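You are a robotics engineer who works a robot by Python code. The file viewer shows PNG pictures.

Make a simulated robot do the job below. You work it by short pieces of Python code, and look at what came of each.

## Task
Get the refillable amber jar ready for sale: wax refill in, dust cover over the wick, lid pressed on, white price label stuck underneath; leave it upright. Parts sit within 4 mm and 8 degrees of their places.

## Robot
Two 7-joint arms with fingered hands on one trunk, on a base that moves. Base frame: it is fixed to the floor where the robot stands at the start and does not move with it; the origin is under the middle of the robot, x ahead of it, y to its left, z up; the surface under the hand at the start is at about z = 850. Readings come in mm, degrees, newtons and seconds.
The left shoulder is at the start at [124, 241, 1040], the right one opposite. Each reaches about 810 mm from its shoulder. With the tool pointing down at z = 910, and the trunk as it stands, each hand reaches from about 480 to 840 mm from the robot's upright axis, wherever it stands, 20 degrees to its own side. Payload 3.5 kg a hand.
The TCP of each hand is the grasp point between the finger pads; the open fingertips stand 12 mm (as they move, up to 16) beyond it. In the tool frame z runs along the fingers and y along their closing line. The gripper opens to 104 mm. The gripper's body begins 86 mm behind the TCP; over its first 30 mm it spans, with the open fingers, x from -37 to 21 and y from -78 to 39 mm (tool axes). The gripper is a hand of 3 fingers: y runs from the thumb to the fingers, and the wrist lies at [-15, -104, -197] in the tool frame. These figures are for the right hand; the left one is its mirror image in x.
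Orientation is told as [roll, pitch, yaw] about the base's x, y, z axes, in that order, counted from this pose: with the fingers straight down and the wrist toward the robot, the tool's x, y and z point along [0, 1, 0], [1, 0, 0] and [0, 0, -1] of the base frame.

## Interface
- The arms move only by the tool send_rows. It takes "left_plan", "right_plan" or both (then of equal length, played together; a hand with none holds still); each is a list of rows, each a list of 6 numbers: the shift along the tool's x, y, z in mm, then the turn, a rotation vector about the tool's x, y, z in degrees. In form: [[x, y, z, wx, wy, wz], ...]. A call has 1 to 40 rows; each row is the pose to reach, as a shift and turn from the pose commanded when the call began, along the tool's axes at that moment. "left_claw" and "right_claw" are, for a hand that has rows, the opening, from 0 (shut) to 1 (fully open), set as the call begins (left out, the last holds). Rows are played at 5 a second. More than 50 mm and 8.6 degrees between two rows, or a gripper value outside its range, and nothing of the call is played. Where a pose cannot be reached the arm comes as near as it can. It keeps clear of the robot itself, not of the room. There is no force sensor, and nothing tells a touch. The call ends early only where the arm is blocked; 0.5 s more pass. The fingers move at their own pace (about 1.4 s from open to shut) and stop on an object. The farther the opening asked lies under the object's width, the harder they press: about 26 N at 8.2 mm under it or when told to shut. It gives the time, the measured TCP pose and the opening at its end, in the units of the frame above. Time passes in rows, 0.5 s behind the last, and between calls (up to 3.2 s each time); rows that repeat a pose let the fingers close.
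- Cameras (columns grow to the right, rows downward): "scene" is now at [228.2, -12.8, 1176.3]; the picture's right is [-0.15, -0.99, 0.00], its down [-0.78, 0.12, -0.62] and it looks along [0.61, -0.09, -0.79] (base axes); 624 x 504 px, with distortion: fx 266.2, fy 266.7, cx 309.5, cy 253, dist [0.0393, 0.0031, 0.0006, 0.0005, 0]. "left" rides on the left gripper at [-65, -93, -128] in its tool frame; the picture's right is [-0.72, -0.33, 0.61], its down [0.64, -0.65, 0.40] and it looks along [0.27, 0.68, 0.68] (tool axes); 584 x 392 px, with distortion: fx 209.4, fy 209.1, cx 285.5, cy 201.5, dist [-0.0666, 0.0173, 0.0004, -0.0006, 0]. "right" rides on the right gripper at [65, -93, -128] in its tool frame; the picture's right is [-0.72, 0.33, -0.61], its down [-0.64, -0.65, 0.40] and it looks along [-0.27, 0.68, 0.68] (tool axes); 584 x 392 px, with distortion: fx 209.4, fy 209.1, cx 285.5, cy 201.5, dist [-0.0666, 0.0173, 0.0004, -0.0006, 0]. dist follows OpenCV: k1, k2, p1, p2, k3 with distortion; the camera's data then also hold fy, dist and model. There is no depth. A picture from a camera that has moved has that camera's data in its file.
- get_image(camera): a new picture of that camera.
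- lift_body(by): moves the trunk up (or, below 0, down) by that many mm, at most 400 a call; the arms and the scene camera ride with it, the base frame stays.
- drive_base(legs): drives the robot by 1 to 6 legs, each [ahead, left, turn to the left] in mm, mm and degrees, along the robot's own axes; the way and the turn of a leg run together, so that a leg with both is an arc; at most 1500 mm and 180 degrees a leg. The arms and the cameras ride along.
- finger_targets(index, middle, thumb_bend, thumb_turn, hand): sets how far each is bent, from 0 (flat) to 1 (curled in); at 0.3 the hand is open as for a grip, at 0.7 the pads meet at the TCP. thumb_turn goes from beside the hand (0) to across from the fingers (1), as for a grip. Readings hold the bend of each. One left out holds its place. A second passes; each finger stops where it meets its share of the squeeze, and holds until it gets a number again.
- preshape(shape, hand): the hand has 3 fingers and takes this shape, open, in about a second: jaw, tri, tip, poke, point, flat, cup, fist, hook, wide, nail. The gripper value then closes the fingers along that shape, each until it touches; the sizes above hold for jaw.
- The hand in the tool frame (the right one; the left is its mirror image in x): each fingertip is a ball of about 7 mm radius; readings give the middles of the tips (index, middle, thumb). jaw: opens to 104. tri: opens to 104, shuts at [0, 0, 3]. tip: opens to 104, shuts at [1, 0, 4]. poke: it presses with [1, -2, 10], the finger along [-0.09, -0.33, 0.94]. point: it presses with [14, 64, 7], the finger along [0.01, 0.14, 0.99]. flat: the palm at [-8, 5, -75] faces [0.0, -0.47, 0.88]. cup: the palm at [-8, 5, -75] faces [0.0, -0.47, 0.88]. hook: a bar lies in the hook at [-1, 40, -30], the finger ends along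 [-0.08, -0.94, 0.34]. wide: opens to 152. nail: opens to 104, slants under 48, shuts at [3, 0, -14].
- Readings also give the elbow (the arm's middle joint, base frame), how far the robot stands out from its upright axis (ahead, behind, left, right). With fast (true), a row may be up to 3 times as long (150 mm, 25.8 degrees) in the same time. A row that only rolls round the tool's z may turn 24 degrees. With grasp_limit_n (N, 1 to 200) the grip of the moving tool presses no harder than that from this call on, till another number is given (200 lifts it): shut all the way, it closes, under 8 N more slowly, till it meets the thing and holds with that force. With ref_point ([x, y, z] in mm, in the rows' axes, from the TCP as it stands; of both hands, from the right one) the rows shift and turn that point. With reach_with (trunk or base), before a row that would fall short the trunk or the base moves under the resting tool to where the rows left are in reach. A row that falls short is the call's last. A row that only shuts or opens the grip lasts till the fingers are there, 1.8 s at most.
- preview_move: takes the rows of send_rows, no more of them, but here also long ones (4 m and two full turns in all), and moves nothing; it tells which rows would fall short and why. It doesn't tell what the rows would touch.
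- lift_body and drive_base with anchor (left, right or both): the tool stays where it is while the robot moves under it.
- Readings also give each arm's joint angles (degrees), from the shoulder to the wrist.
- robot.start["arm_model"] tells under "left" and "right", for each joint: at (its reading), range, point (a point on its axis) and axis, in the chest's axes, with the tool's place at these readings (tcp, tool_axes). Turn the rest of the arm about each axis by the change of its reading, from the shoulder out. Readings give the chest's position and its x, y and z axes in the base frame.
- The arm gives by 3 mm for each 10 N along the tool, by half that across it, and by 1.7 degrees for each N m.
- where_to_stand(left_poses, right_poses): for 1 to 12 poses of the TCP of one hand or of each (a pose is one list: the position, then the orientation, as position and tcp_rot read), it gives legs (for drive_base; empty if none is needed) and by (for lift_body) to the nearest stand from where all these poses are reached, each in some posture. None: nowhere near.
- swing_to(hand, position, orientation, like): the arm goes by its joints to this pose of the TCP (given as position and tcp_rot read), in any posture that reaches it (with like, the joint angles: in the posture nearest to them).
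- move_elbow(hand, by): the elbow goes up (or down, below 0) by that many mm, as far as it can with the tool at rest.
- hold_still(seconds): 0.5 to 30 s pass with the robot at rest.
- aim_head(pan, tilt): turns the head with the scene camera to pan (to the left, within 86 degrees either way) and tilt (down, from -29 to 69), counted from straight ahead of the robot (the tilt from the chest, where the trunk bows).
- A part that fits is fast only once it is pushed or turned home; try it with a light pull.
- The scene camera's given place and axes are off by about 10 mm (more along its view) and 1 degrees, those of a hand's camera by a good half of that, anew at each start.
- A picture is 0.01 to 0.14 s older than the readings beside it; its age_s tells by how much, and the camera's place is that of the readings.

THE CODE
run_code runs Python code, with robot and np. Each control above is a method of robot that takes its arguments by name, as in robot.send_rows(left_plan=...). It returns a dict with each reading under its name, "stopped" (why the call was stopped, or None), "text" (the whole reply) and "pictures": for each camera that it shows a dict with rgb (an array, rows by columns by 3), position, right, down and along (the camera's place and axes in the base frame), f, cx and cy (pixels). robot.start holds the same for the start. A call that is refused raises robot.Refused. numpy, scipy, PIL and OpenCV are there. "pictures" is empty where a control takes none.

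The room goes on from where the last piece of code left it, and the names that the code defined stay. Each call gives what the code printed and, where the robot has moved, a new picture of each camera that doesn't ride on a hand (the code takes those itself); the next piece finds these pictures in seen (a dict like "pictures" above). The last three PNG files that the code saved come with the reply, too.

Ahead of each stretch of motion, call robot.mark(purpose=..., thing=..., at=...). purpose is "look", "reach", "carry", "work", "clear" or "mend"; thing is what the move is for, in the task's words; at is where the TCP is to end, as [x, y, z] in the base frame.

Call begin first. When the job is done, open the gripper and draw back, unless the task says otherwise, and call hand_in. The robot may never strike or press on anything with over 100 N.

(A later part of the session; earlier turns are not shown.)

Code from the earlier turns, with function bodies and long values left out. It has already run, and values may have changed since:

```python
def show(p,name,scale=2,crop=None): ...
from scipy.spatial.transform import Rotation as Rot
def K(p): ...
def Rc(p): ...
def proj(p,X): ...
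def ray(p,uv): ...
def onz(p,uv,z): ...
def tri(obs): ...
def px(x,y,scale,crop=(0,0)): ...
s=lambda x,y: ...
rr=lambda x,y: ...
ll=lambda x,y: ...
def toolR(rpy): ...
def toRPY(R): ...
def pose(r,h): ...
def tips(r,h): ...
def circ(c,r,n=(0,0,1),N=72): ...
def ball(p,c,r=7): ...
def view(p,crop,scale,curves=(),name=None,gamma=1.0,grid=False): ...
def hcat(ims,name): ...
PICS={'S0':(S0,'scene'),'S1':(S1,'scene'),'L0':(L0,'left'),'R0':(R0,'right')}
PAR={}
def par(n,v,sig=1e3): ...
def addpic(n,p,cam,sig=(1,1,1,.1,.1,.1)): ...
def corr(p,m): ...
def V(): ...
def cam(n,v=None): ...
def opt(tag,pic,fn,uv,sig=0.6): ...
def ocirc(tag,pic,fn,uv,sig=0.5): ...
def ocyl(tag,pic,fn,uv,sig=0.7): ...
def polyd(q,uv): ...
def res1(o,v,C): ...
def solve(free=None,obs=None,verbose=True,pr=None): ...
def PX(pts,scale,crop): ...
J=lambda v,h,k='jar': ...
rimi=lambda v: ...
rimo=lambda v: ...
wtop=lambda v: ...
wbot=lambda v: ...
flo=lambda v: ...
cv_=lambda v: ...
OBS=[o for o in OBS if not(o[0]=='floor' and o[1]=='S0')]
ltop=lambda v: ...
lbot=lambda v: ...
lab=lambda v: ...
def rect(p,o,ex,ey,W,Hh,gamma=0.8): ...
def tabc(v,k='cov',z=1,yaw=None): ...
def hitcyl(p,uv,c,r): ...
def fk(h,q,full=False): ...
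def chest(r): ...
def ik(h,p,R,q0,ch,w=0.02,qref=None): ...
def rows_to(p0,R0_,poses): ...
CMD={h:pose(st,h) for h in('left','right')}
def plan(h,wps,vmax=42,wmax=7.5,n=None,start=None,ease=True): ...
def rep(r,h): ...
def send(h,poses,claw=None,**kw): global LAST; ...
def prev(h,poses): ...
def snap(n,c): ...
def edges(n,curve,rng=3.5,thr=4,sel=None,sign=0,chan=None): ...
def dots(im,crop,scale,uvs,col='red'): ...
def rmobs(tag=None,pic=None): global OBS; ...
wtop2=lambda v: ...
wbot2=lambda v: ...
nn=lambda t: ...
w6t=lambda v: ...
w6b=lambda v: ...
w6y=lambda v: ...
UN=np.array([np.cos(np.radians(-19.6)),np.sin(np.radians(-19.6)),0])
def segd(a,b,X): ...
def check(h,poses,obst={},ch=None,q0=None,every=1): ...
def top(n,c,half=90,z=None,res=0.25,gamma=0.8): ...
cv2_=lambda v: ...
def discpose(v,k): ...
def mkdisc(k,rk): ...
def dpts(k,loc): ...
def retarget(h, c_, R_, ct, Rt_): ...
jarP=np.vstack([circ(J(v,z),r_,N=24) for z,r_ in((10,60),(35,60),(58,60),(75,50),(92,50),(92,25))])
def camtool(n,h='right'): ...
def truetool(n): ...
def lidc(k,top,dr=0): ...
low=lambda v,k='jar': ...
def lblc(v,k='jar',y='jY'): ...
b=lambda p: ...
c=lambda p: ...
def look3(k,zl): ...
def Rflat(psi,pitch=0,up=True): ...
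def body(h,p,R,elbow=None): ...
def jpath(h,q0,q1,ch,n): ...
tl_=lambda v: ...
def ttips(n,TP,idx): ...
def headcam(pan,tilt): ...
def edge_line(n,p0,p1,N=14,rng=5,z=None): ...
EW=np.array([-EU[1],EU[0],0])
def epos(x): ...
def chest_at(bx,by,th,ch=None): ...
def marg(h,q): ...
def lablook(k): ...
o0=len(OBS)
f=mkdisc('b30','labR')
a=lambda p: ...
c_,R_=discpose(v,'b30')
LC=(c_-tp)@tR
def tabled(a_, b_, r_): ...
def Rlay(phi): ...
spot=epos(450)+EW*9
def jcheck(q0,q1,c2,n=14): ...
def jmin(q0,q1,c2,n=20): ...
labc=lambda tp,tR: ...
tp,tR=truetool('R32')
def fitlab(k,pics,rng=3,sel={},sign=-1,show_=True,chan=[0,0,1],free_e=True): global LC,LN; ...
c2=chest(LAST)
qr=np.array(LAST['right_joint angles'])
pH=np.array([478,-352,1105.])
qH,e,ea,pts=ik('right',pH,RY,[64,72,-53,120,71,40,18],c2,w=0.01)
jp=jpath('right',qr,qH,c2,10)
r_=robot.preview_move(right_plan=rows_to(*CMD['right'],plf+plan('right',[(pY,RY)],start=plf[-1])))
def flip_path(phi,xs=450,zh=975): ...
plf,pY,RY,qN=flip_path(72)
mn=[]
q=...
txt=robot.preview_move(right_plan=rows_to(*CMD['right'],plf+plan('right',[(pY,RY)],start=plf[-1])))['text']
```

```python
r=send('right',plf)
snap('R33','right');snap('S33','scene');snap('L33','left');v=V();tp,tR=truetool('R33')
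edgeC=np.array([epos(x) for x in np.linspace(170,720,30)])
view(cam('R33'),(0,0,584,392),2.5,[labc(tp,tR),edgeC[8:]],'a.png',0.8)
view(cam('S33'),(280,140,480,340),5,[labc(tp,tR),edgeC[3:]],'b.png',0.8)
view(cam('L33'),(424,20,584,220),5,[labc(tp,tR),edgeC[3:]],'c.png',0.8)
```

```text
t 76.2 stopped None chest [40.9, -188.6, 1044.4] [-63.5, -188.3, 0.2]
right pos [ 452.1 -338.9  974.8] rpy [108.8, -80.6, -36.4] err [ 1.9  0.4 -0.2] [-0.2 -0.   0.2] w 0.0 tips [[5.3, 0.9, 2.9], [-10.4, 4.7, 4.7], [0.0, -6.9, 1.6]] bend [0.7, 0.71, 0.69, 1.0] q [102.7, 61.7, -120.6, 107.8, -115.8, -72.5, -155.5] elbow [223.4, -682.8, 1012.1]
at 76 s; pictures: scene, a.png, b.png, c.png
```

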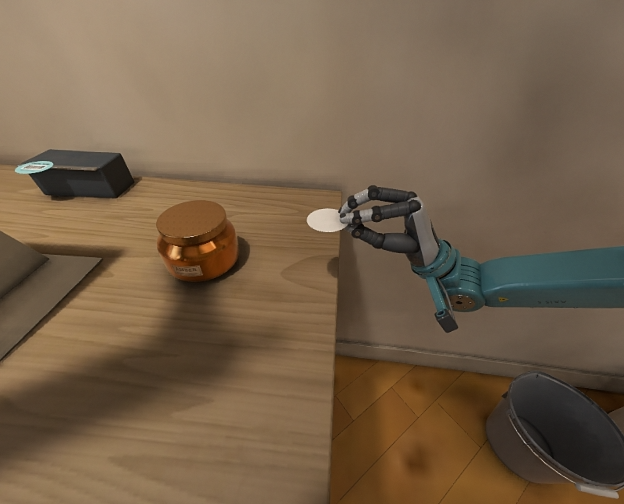

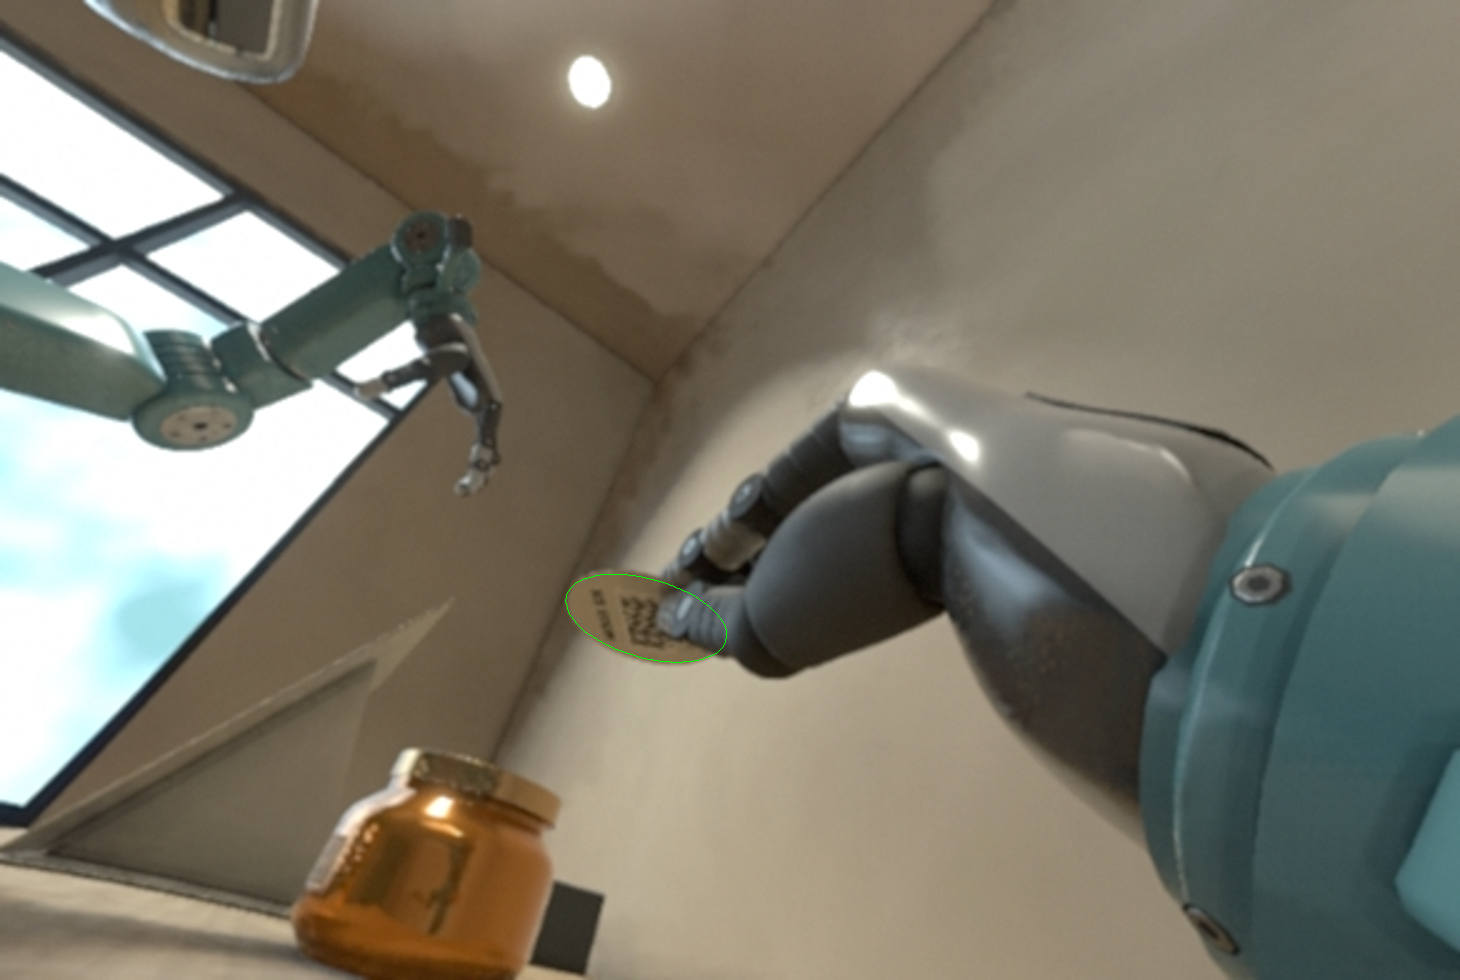

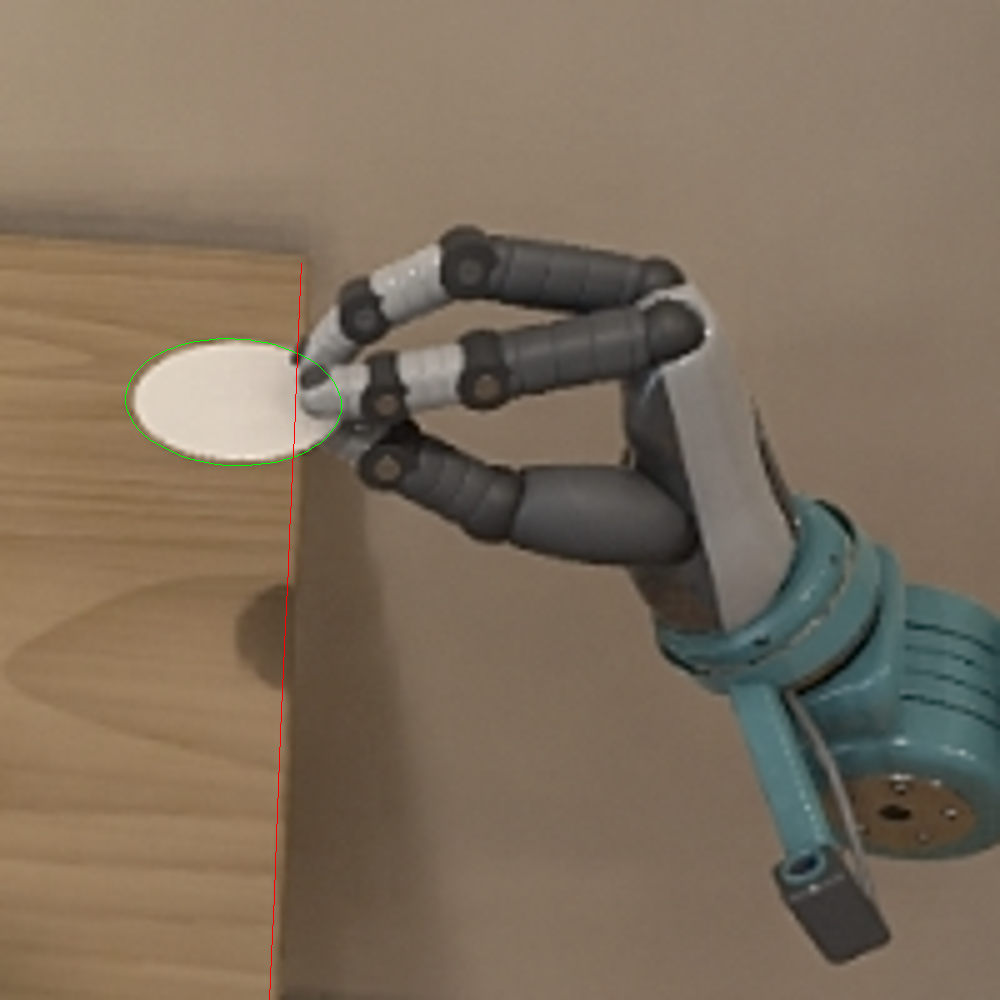

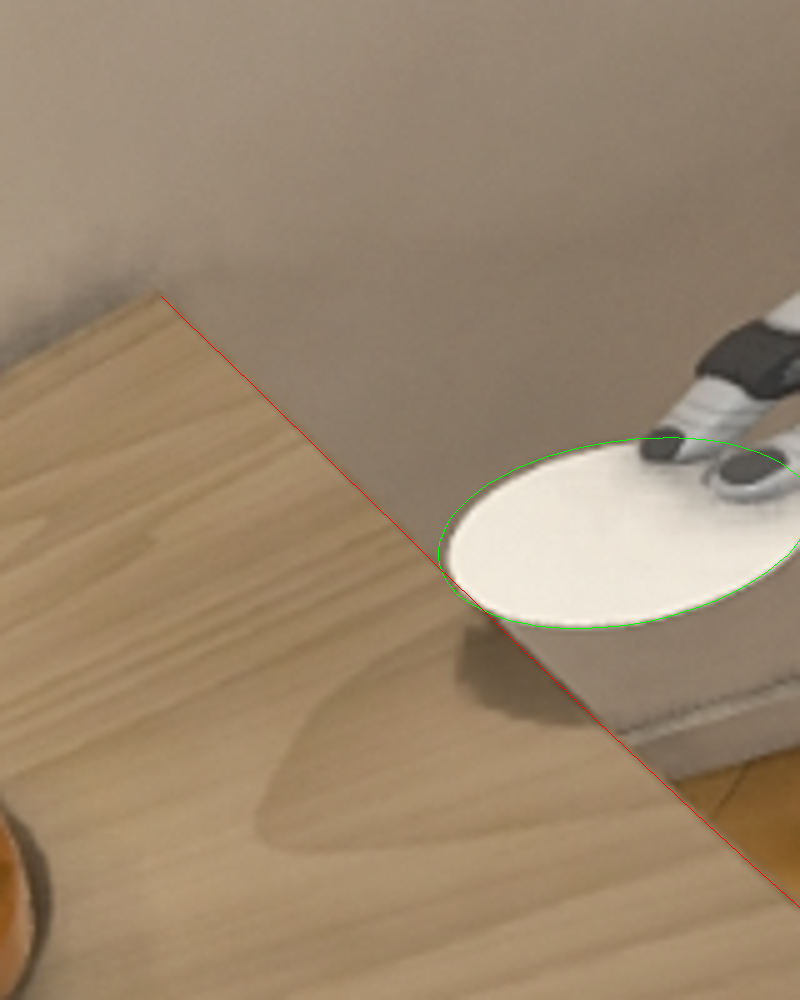

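```python
v=V()
par('edg',[-158.6,0],[3,.5][0]);PAR['edg'][2]=np.array([3,.4])
def edgef(v,x0=230,x1=715):
    a_=np.radians(-20+v['edg'][1]);u=np.array([np.cos(a_),np.sin(a_),0]);c=epos(450)+EW*(v['edg'][0]+158.63);c[2]=v['zt']
    return np.array([c+u*s_ for s_ in np.linspace((x0-450)/.94,(x1-450)/.94,25)])
def static_obs(pic,edge_sel=None,jar=True):
    # ties a picture to things that stand still
    v=V();out=[]
    e=edges(pic,edgef(v),2.5,2,edge_sel)
    if len(e)>3: out.append(('edge',pic,'l',lambda v:edgef(v,200,740),e,.5))
    if jar:
        f=lambda v:(J(v,v['ltz']),v['lR']);c=proj(cam(pic),J(v,92))[0]
        e=edges(pic,circ(*f(v),N=36),2.2,3,lambda q:q[1]<c[1]-6,1,[0,0,1])
        if len(e)>3: out.append(('lidtop',pic,'c',f,e,.5))
    return out
par('ltz',92.6,1)
for pic in('S32','L32','S33','L33'):
    PAR['e_'+pic][2]=np.array([2,2,2,.2,.2,.2]);OBS+=static_obs(pic,(lambda q:not(200<q[1]<280)) if pic[0]=='S' else (lambda q:q[0]<505 or q[0]>548))
for n in('S0','S6','S21'): OBS.append(('edge',n,'l',lambda v:edgef(v,200,740),edges(n,edgef(v,230,560),2.5,2),.6))
solve(free=['edg','ltz','e_S32','e_L32','e_S33','e_L33'],obs=[o for o in OBS if o[0] in('edge','lidtop')])
o0=len(OBS);tp,tR=truetool('R33')
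par('b33',np.r_[tp+tR@LC,0,0,0]);PAR['b33'][2]=np.array([9,9,9,15,15,.01]);f=mkdisc('b33','labR');v=V()
Es={'S33':edges('S33',circ(*f(v),N=48),3,6,lambda q:q[0]<335 or(q[1]>228 and q[0]<342),-1,[0,0,1]),'L33':edges('L33',circ(*f(v),N=48),3.5,6,lambda q:q[0]<548 or(q[1]>130 and q[0]<578),-1,[0,0,1])}
for k,e in Es.items(): ocirc('b33',k,f,e,.4)
solve(free=['b33'],obs=OBS[o0:]);v=V();c_,R_=discpose(v,'b33');print('inside by',c_@EW-v['edg'][0],'pred',tp+tR@LC)
hcat([dots(view(cam('S33'),(300,195,370,250),10,[circ(*f(v)),edgef(v)],None,.8),(300,195),10,Es['S33'],'blue'),view(cam('R33'),(215,215,305,275),9,[circ(*f(v)),labc(tp,tR)],None,0.7)],'a.png')
```

```text
Traceback (most recent call last):
  File "code67", line 20, in <module>
    for n in('S0','S6','S21'): OBS.append(('edge',n,'l',lambda v:edgef(v,200,740),edges(n,edgef(v,230,560),2.5,2),.6))
                                                                                          ~~~~~^^^^^^^^^^^
  File "code67", line 5, in edgef
    a_=np.radians(-20+v['edg'][1]);u=np.array([np.cos(a_),np.sin(a_),0]);c=epos(450)+EW*(v['edg'][0]+158.63);c[2]=v['zt']
                      ~^^^^^^^
KeyError: 'edg'
at 76 s; pictures: none, as the robot has not moved
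```

```python
v=V()
for n in('S0','S6','S21'): OBS.append(('edge',n,'l',lambda v:edgef(v,200,740),edges(n,edgef(v,230,560),2.5,2),.6))
solve(free=['edg','ltz','e_S32','e_L32','e_S33','e_L33'],obs=[o for o in OBS if o[0] in('edge','lidtop')])
o0=len(OBS);tp,tR=truetool('R33')
par('b33',np.r_[tp+tR@LC,0,0,0]);PAR['b33'][2]=np.array([9,9,9,15,15,.01]);f=mkdisc('b33','labR');v=V()
Es={'S33':edges('S33',circ(*f(v),N=48),3,6,lambda q:q[0]<335 or(q[1]>228 and q[0]<342),-1,[0,0,1]),'L33':edges('L33',circ(*f(v),N=48),3.5,6,lambda q:q[0]<548 or(q[1]>130 and q[0]<578),-1,[0,0,1])}
for k,e in Es.items(): ocirc('b33',k,f,e,.4)
solve(free=['b33'],obs=OBS[o0:]);v=V();c_,R_=discpose(v,'b33');print('inside by',c_@EW-v['edg'][0],'pred',tp+tR@LC)
hcat([dots(view(cam('S33'),(300,195,370,250),10,[circ(*f(v)),edgef(v)],None,.8),(300,195),10,Es['S33'],'blue'),view(cam('R33'),(215,215,305,275),9,[circ(*f(v)),labc(tp,tR)],None,0.7)],'a.png')
```

```text
e_S32 [-0.74  0.26  0.38 -0.03 -0.11 -0.05] +- [1.  1.4 1.2 0.2 0.1 0.1]
e_L32 [-1.21  0.24  0.02 -0.05  0.02 -0.08] +- [1.1 1.2 1.6 0.1 0.1 0.2]
e_S33 [-0.88  0.26  0.66 -0.03 -0.11 -0.05] +- [1.1 1.4 1.2 0.2 0.1 0.2]
e_L33 [-1.96  1.4  -0.63  0.08  0.1   0.02] +- [1.2 1.2 1.6 0.1 0.1 0.2]
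edg [-1.5843e+02 -2.0000e-02] +- [0.1 0.1]
ltz [93.44] +- [0.9]
big res: []
b33 [ 455.91 -311.01  972.67   -1.3     3.95    0.  ] +- [0.2 0.2 0.2 0.5 0.3 0. ]
big res: []
inside by 22.10199237414386 pred [ 458.61648665 -311.36513388  970.97978015]
at 76 s; pictures: a.png
```

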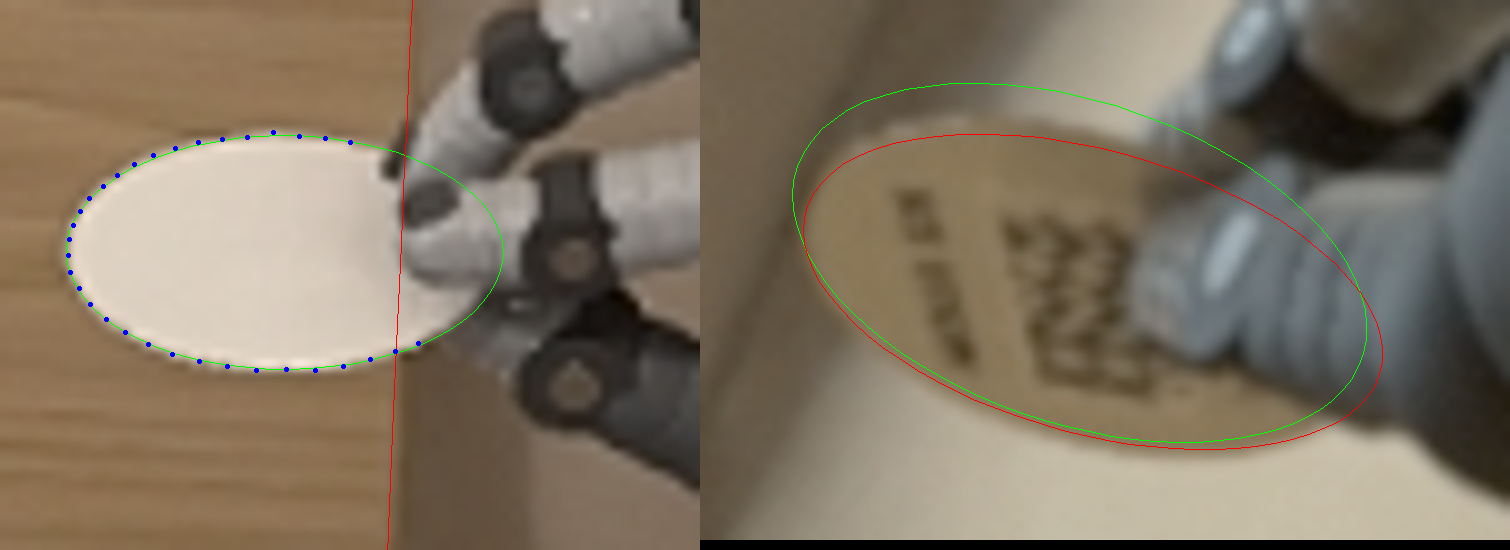

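```python
def rot_to(n,m=np.array([0,0,1.])):
    ax=np.cross(n,m);return Rot.from_rotvec(ax/np.linalg.norm(ax)*np.arcsin(np.linalg.norm(ax))).as_matrix()
def atw(c,w,z): return np.r_[(c+EW*(V()['edg'][0]+w-c@EW))[:2],z]
w1=retarget('right',c_,np.eye(3),atw(c_,10,V()['zt']+18),rot_to(R_[:,2]));print(w1[0])
pl=plan('right',[w1],vmax=28);prev('right',pl+[(w1[0]-[0,0,30],w1[1])])
r=send('right',pl)
def labworld(k,c0,selS,selL,edgeS=None,edgeL=None):
    snap('R'+k,'right');snap('S'+k,'scene');snap('L'+k,'left')
    for c in 'SL':
        PAR['e_'+c+k][2]=np.array([1.5,1.5,1.5,.15,.15,.15]);PAR['e_'+c+k][0]=PAR['e_'+c+'33'][0].copy();PAR['e_'+c+k][1]=PAR['e_'+c+'33'][0].copy()
    return fitworld(k,c0,selS,selL)
def fitworld(k,c0,selS,selL):
    uS=proj(cam('S'+k),c0)[0];uL=proj(cam('L'+k),c0)[0]
    ob=static_obs('S'+k,lambda q:abs(q[1]-uS[1])>30)+static_obs('L'+k,lambda q:abs(q[0]-uL[0])>45)
    par('b'+k,np.r_[c0,0,0,0]);PAR['b'+k][2]=np.array([9,9,9,15,15,.01]);f=mkdisc('b'+k,'labR');v=V()
    Es={'S'+k:edges('S'+k,circ(*f(v),N=48),3,6,lambda q:selS(q-uS),-1,[0,0,1]),'L'+k:edges('L'+k,circ(*f(v),N=48),3.5,6,lambda q:selL(q-uL),-1,[0,0,1])}
    ob+=[('b'+k,n,'c',f,e,.4) for n,e in Es.items()]
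    solve(free=['b'+k,'e_S'+k,'e_L'+k],obs=ob);v=V();c_,R_=discpose(v,'b'+k);print('inside by',(c_@EW-v['edg'][0]).round(1),'above',(c_[2]-v['zt']).round(1))
    ims=[]
    for n,u in(('S'+k,uS),('L'+k,uL)):
        cr=(int(u[0])-35,int(u[1])-35,int(u[0])+45,int(u[1])+35);ims.append(dots(view(cam(n),cr,9,[circ(*f(v)),edgef(v)],None,.8),cr[:2],9,Es[n],'blue'))
    hcat(ims,'a.png');view(cam('R'+k),(130,150,380,350),5.5,[circ(*f(v)),edgef(v,380,600)],'b.png',0.6)
    return c_,R_
selS=lambda d:d[0]<6 or(d[1]>6 and d[0]<12);selL=lambda d:d[0]<-3 or(d[1]>3 and d[0]<16)
c_,R_=labworld('34',atw(c_,10,V()['zt']+18),selS,selL)
```

```text
[ 445.95309599 -350.67844553  869.66307025]
every row is in reach
right fingertips at the last pose, as now bent (base frame): [[443.0, -345.0, 842.0], [459.0, -350.0, 843.0], [447.0, -347.0, 833.0]]
t 77.9 stopped None chest [40.9, -188.7, 1044.1] [-63.5, -188.3, 0.2]
right pos [ 447.3 -350.3  871. ] rpy [135.0, -82.3, -62.3] err [1.3 0.4 1.3] [-0.2 -0.1  0.2] w 0.0 tips [[7.4, 1.7, 4.0], [-10.4, 4.7, 4.7], [-0.6, -8.5, 3.1]] bend [0.7, 0.71, 0.7, 1.0] q [84.0, 52.2, -116.8, 88.3, -123.1, -88.5, -157.6] elbow [245.2, -656.6, 945.4]
e_S34 [-0.6  -0.07  1.29 -0.04 -0.18 -0.08] +- [0.8 1.  0.8 0.1 0.1 0.1]
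e_L34 [-2.46  1.76 -0.76  0.13  0.13  0.02] +- [1.  0.9 1.2 0.1 0.1 0.1]
b34 [ 4.4991e+02 -3.2097e+02  8.7129e+02  1.8000e-01  1.5000e-01  0.0000e+00] +- [0.8 0.4 1.2 0.9 0.5 0. ]
big res: []
inside by 10.7 above 20.9
at 78 s; pictures: scene, a.png, b.png
```

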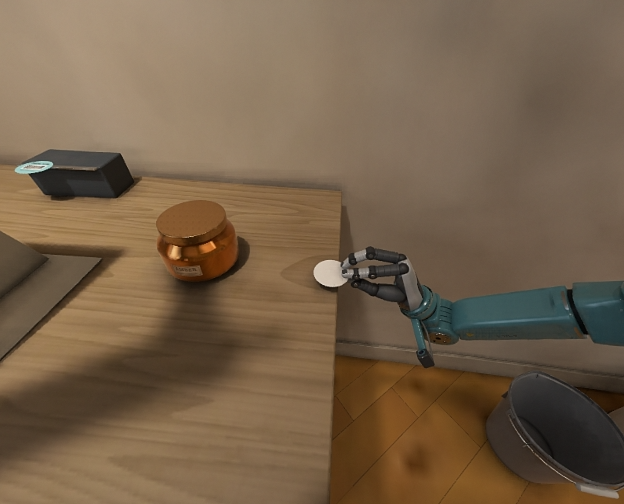

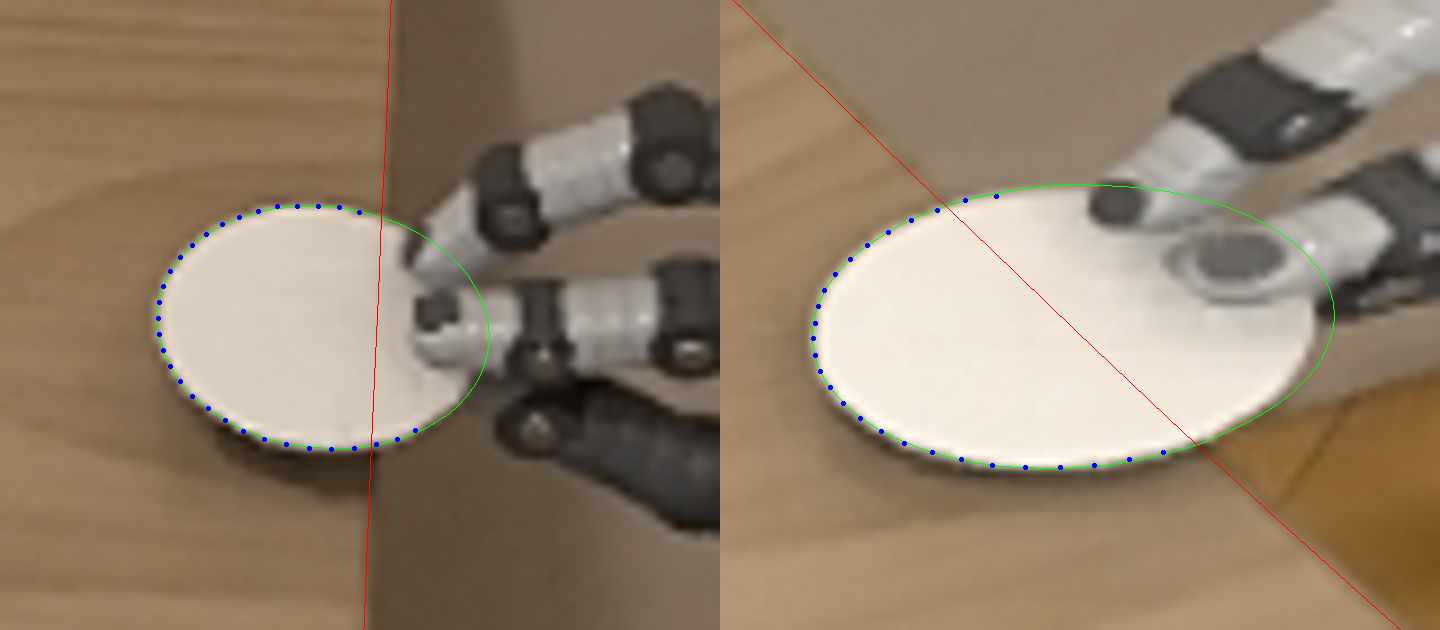

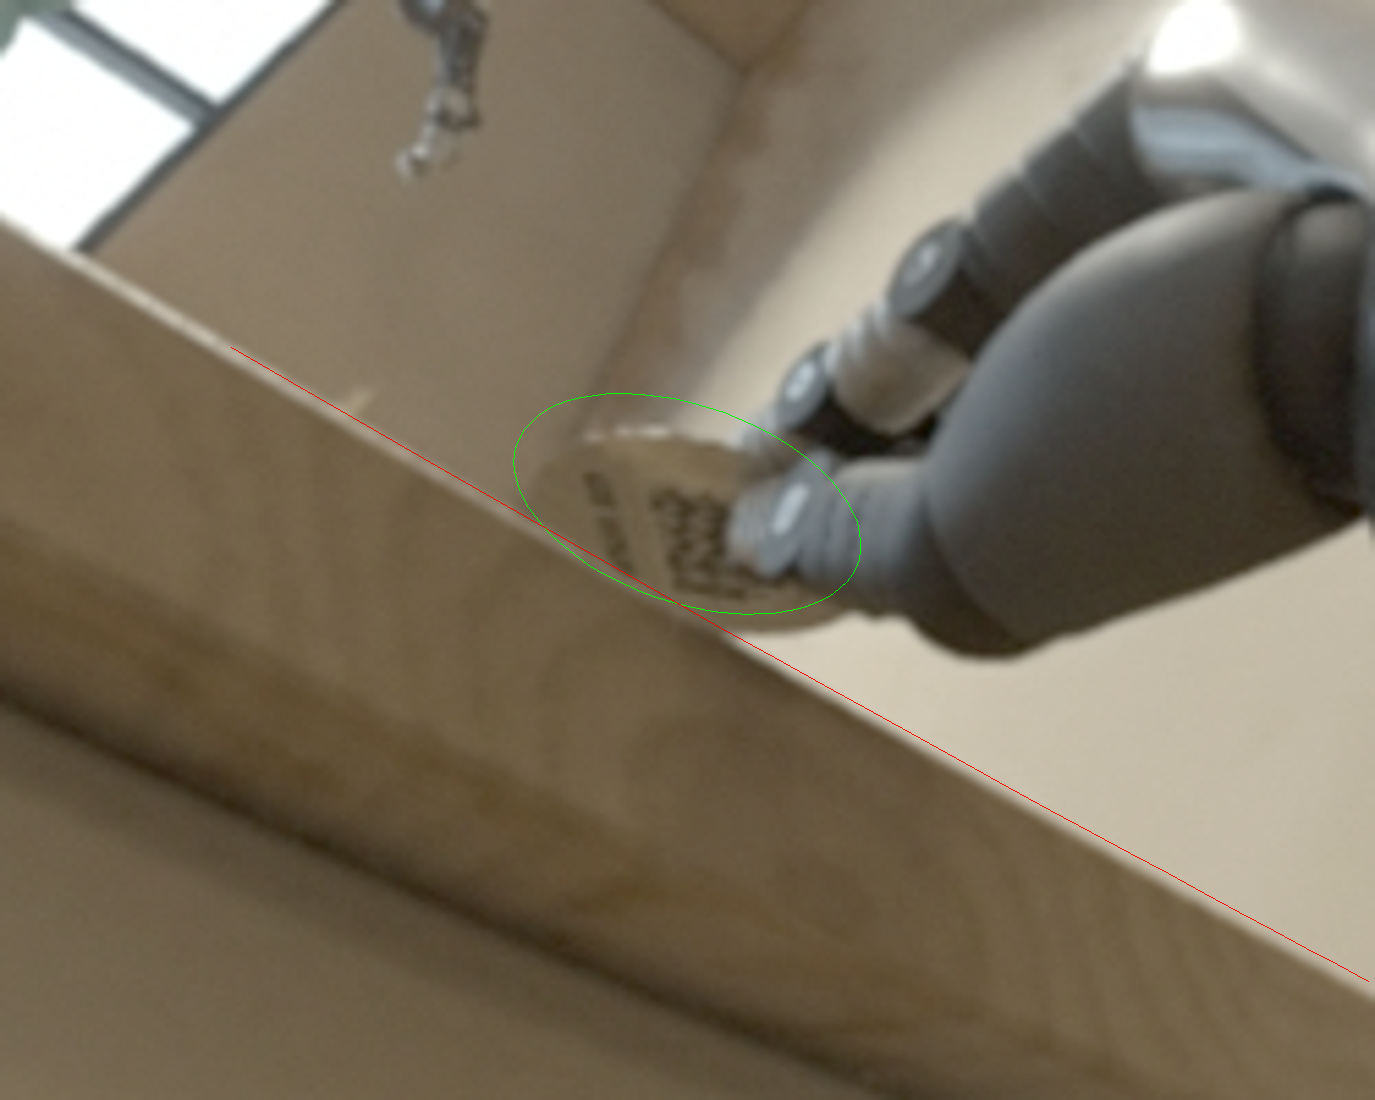

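```python
p_,R0_=CMD['right'];t_=p_+EW*1.0-[0,0,18.5]
r=send('right',plan('right',[(t_,R0_)],n=4))
c_,R_=labworld('35',atw(c_,11.5,V()['zt']+1.5),selS,selL)
```

```text
t 78.9 stopped None chest [40.9, -188.9, 1043.9] [-64.3, -188.3, -0.0]
right pos [ 446.6 -350.2  850.9] rpy [135.2, -82.2, -62.4] err [ 0.3 -0.5 -0.3] [-0.1 -0.1  0.3] w 0.0 tips [[7.4, 1.7, 4.0], [-11.1, 3.2, 3.1], [-1.2, -7.7, 3.2]] bend [0.7, 0.71, 0.7, 1.0] q [82.7, 49.7, -118.4, 84.4, -122.6, -91.4, -158.0] elbow [250.7, -643.0, 935.5]
e_S35 [-0.61 -0.04  1.33 -0.04 -0.18 -0.1 ] +- [0.8 1.  0.8 0.1 0.1 0.1]
e_L35 [-2.57  1.81 -0.79  0.13  0.13  0.02] +- [1.  0.9 1.2 0.1 0.1 0.1]
b35 [ 449.87 -320.75  853.92    2.29    1.69    0.  ] +- [0.8 0.4 1.2 0.8 0.5 0. ]
big res: []
inside by 10.9 above 3.5
at 79 s; pictures: scene, a.png, b.png
```

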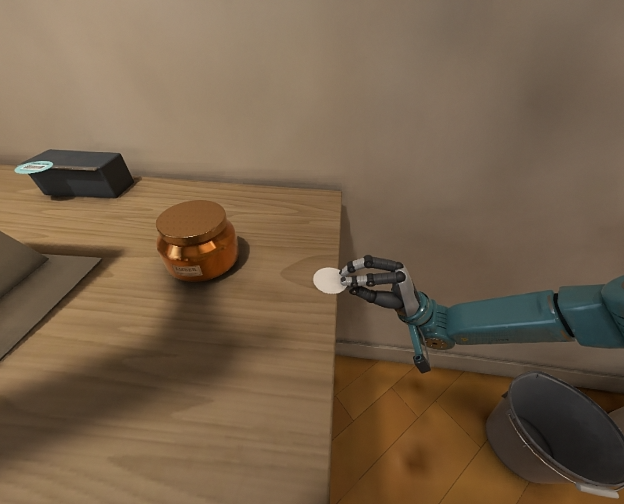

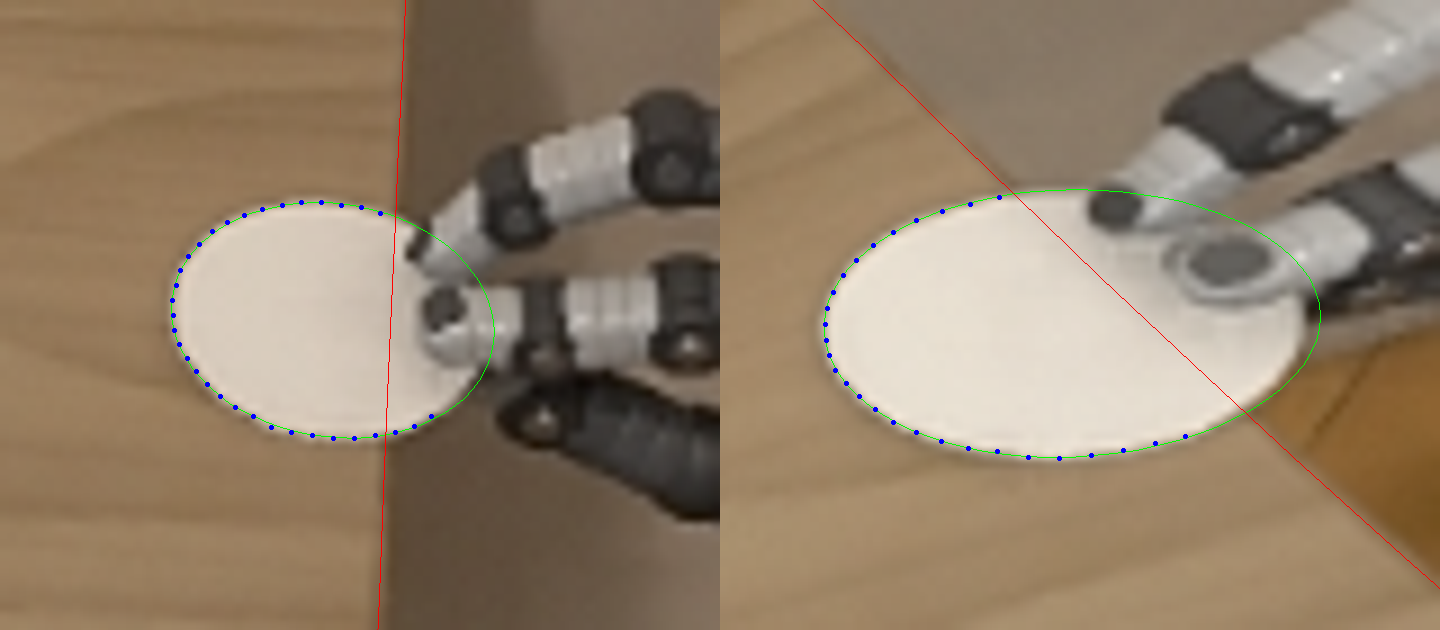

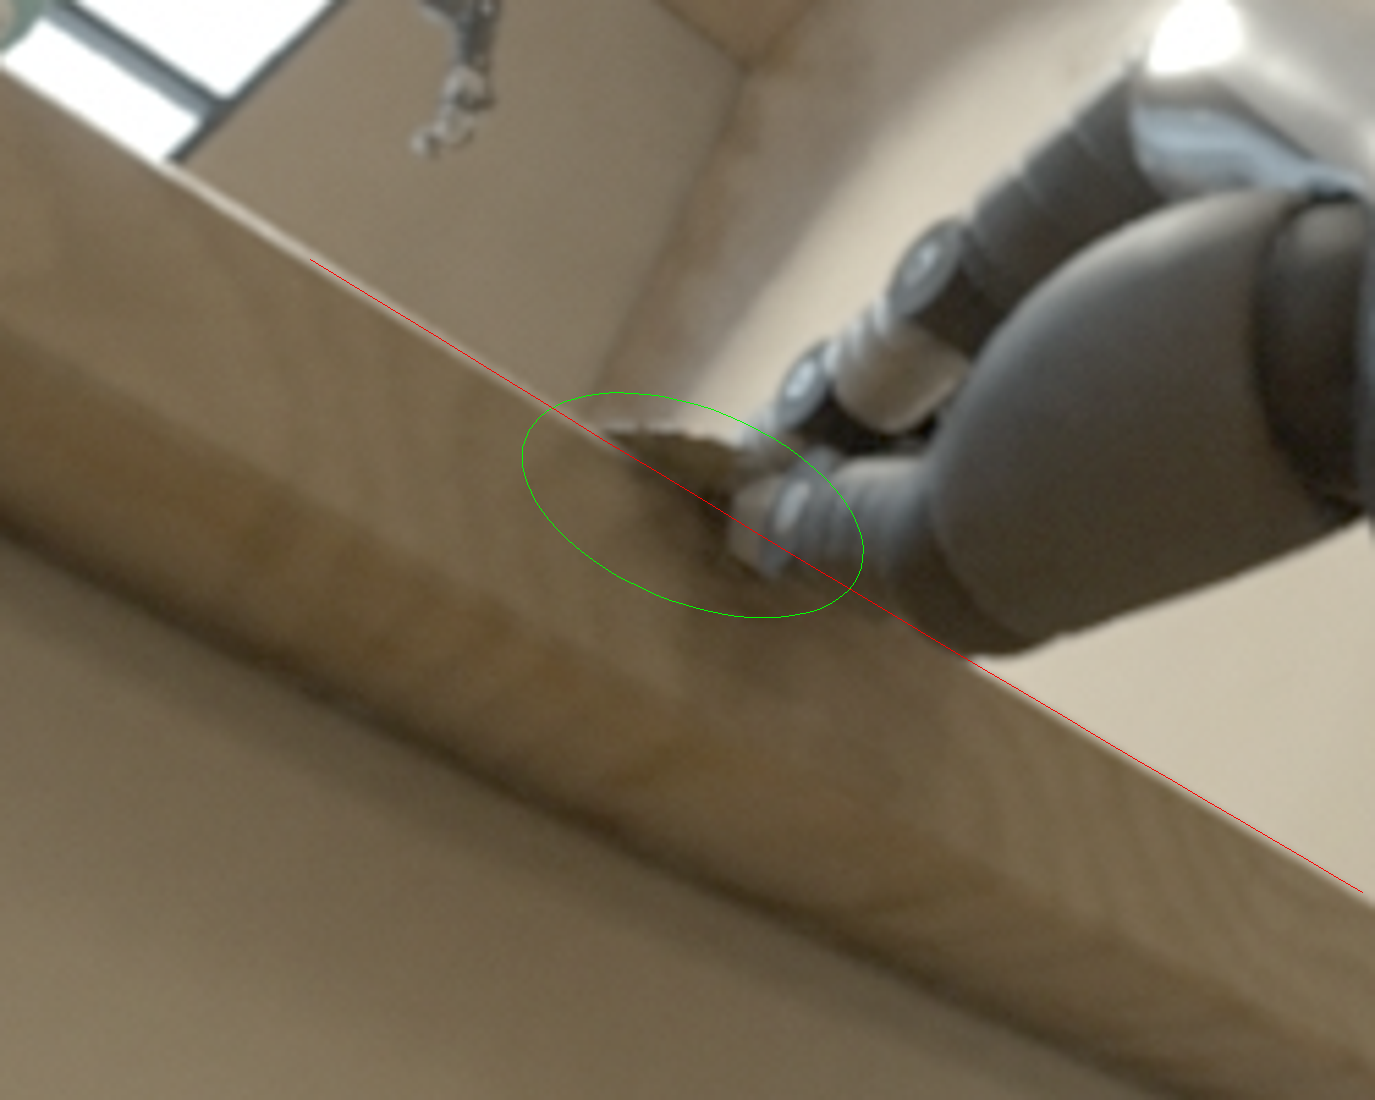

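```python
robot.mark(purpose="clear",thing="white price label",at=[446,-350,851])
r=robot.finger_targets(index=0.6,middle=0.6,hand='right');LAST=r;rep(r,'right')
c_,R_=labworld('36',atw(c_,11,V()['zt']+2.5),selS,selL)
```

```text
right pos [ 446.6 -351.   850.1] rpy [134.0, -82.3, -61.3] err [ 0.3 -1.3 -1.1] [-0.3  0.   0.2] w 0.8 tips [[6.7, 6.0, 5.4], [-11.6, 18.1, 4.4], [-0.1, -8.7, 3.2]] bend [0.65, 0.61, 0.69, 1.0] q [82.6, 49.7, -118.5, 84.4, -122.6, -91.3, -158.0] elbow [250.7, -643.0, 935.5]
e_S36 [-0.81  0.1   1.19 -0.04 -0.16 -0.07] +- [0.7 1.  0.8 0.1 0.1 0.1]
e_L36 [-2.45  1.79 -0.69  0.12  0.13  0.01] +- [1.  0.9 1.2 0.1 0.1 0.1]
b36 [ 450.39 -320.35  854.35   -1.02    3.08    0.  ] +- [0.8 0.4 1.2 0.8 0.5 0. ]
big res: []
inside by 11.4 above 4.0
at 80 s; pictures: scene, a.png, b.png
```

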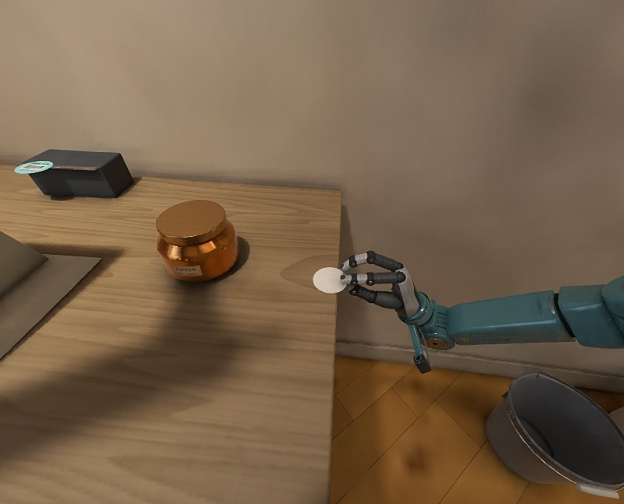

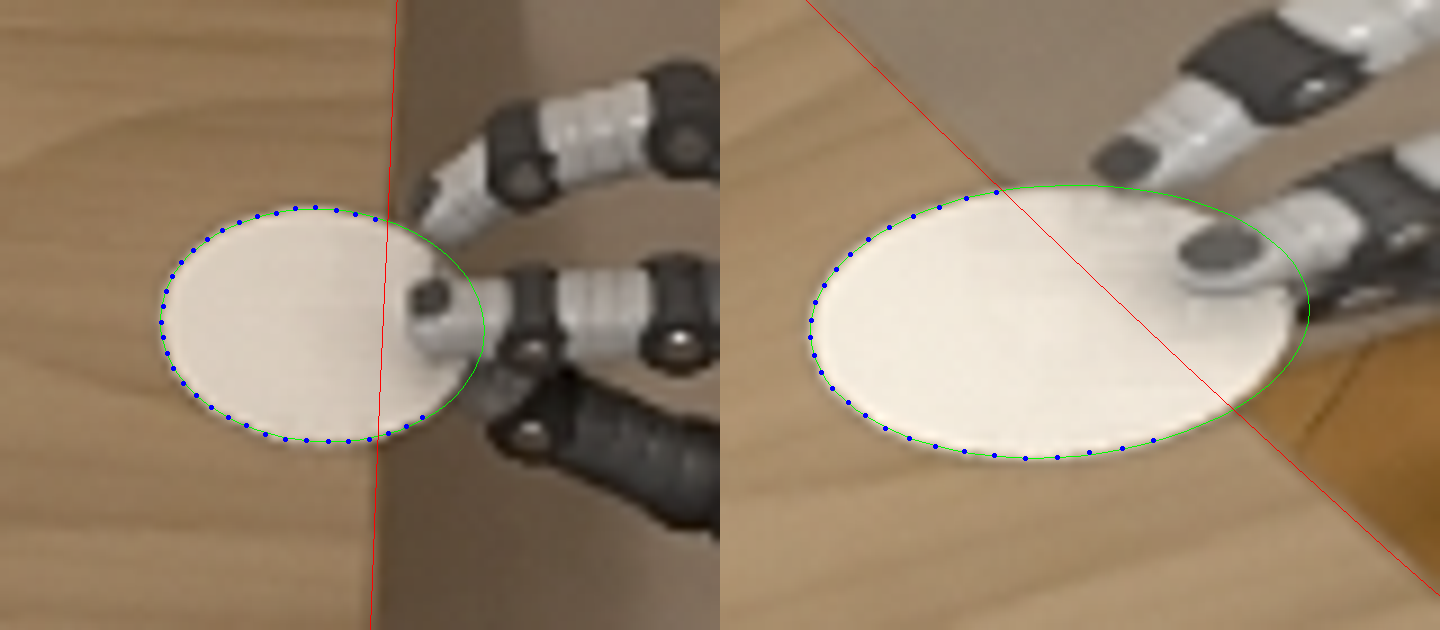

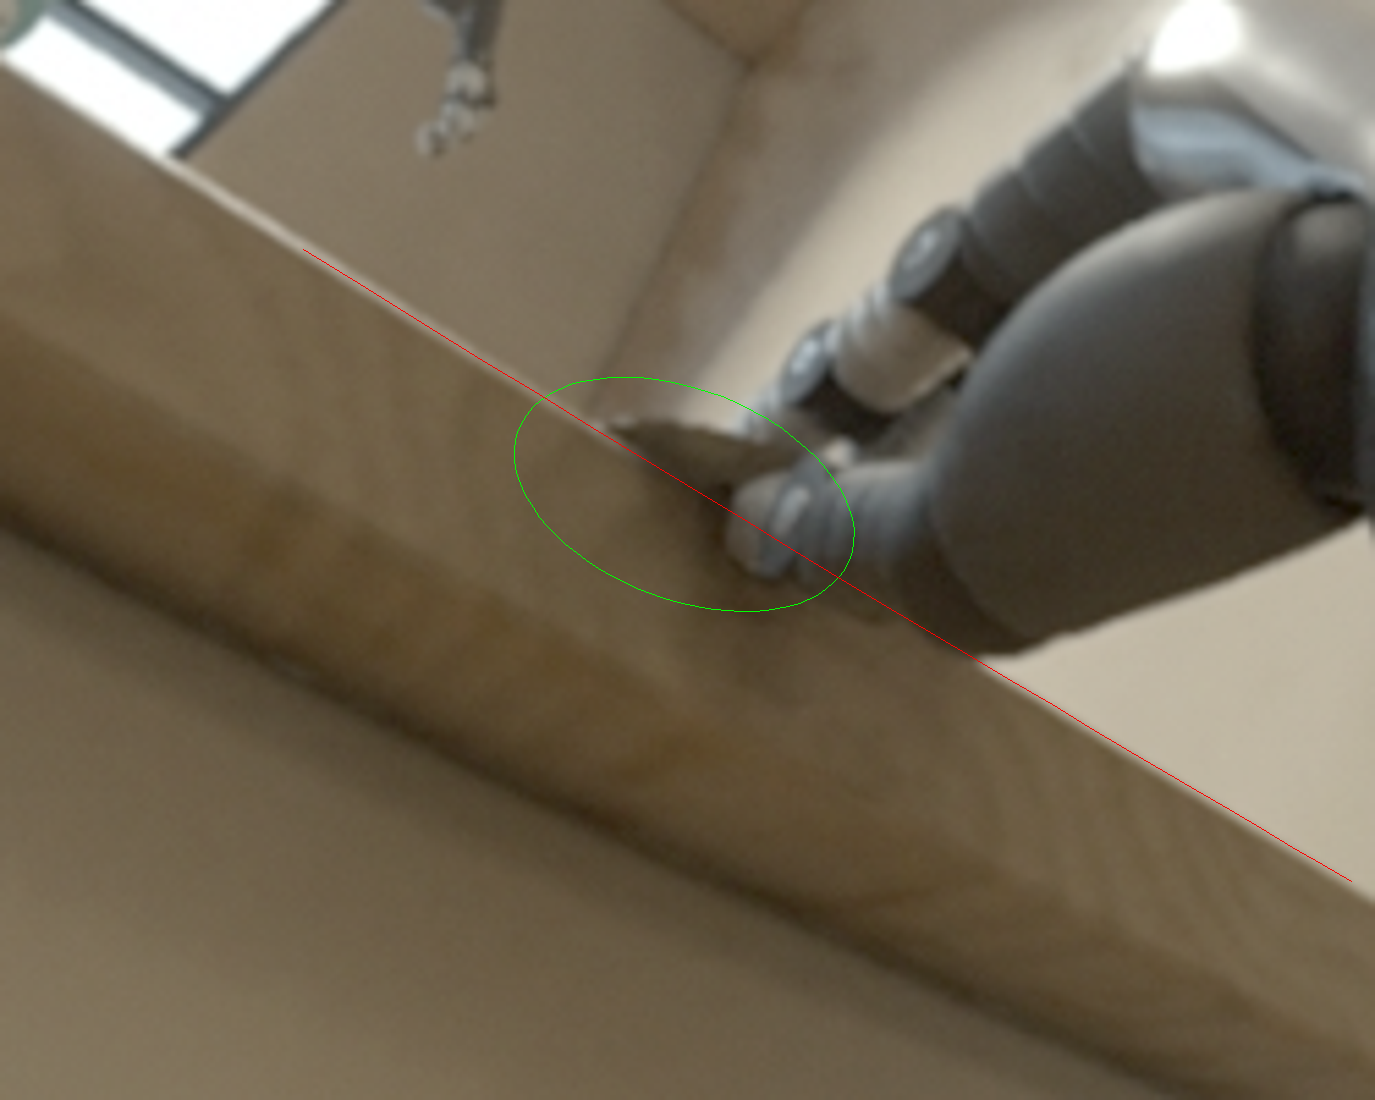

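```python
import inspect
for c,k in [('right','R37'),('scene','S37'),('left','L37')]:
    p=snap(k,c)
a=view(PICS['R37'][0],(0,0,584,392),2,gamma=0.8);a.save('a.png')
b=view(PICS['S37'][0],(0,0,624,504),2);b.save('b.png')
c=view(PICS['L37'][0],(0,0,584,392),2);c.save('c.png')
print(c_,R_)
print(robot.start['pictures'].keys())
print(robot.start['text'][:3000])
```

```text
[ 450.38917889 -320.35109716  854.34975745] [[ 9.98556741e-01 -9.55376465e-04  5.36984455e-02]
 [ 3.84635387e-11  9.99841769e-01  1.77886947e-02]
 [-5.37069436e-02 -1.77630210e-02  9.98398738e-01]]
dict_keys(['scene', 'right', 'left'])
time_s: 0.0
left_position: [486.1, 180.9, 1187.6]
left_tcp_rot: [0.0, -0.1, 0.0]
left_grip_width: 104.0
left_shape: jaw
left_bend: [0.3, 0.3, 0.3, 0.97]
left_fingertips: [[-6.1, 58.5, 2.8], [11.1, 58.7, 3.7], [1.0, -58.7, 2.2]]
left_joint angles: [141.4, 36.3, -63.4, 95.7, 90.4, -115.2, 59.1]
left_elbow: [325.7, 399.3, 1195.3]
right_position: [495.3, -263.7, 1194.8]
right_tcp_rot: [-0.1, -0.1, 0.0]
right_grip_width: 103.5
right_shape: jaw
right_bend: [0.3, 0.3, 0.3, 0.97]
right_fingertips: [[4.9, 59.1, 3.3], [-10.9, 58.7, 3.9], [-0.6, -58.8, 2.1]]
right_joint angles: [141.1, 45.8, -62.9, 92.2, 88.9, -115.2, 45.6]
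right_elbow: [304.9, -436.2, 1180.9]
trunk travel left (down, up): [-140.0, 614.0]
robot x, y, heading: [3.5, -2.0, -0.1]
stands out: [572.0, 240.0, 473.0, 514.0]
chest position: [105.2, -0.7, 1046.1]
chest axes: [[0.957, 0.0, -0.29], [0.0, 1.0, 0.0], [0.29, 0.0, 0.957]]
head pan, tilt: [-8.6, 51.7]
at 80 s; pictures: a.png, b.png, c.png
```

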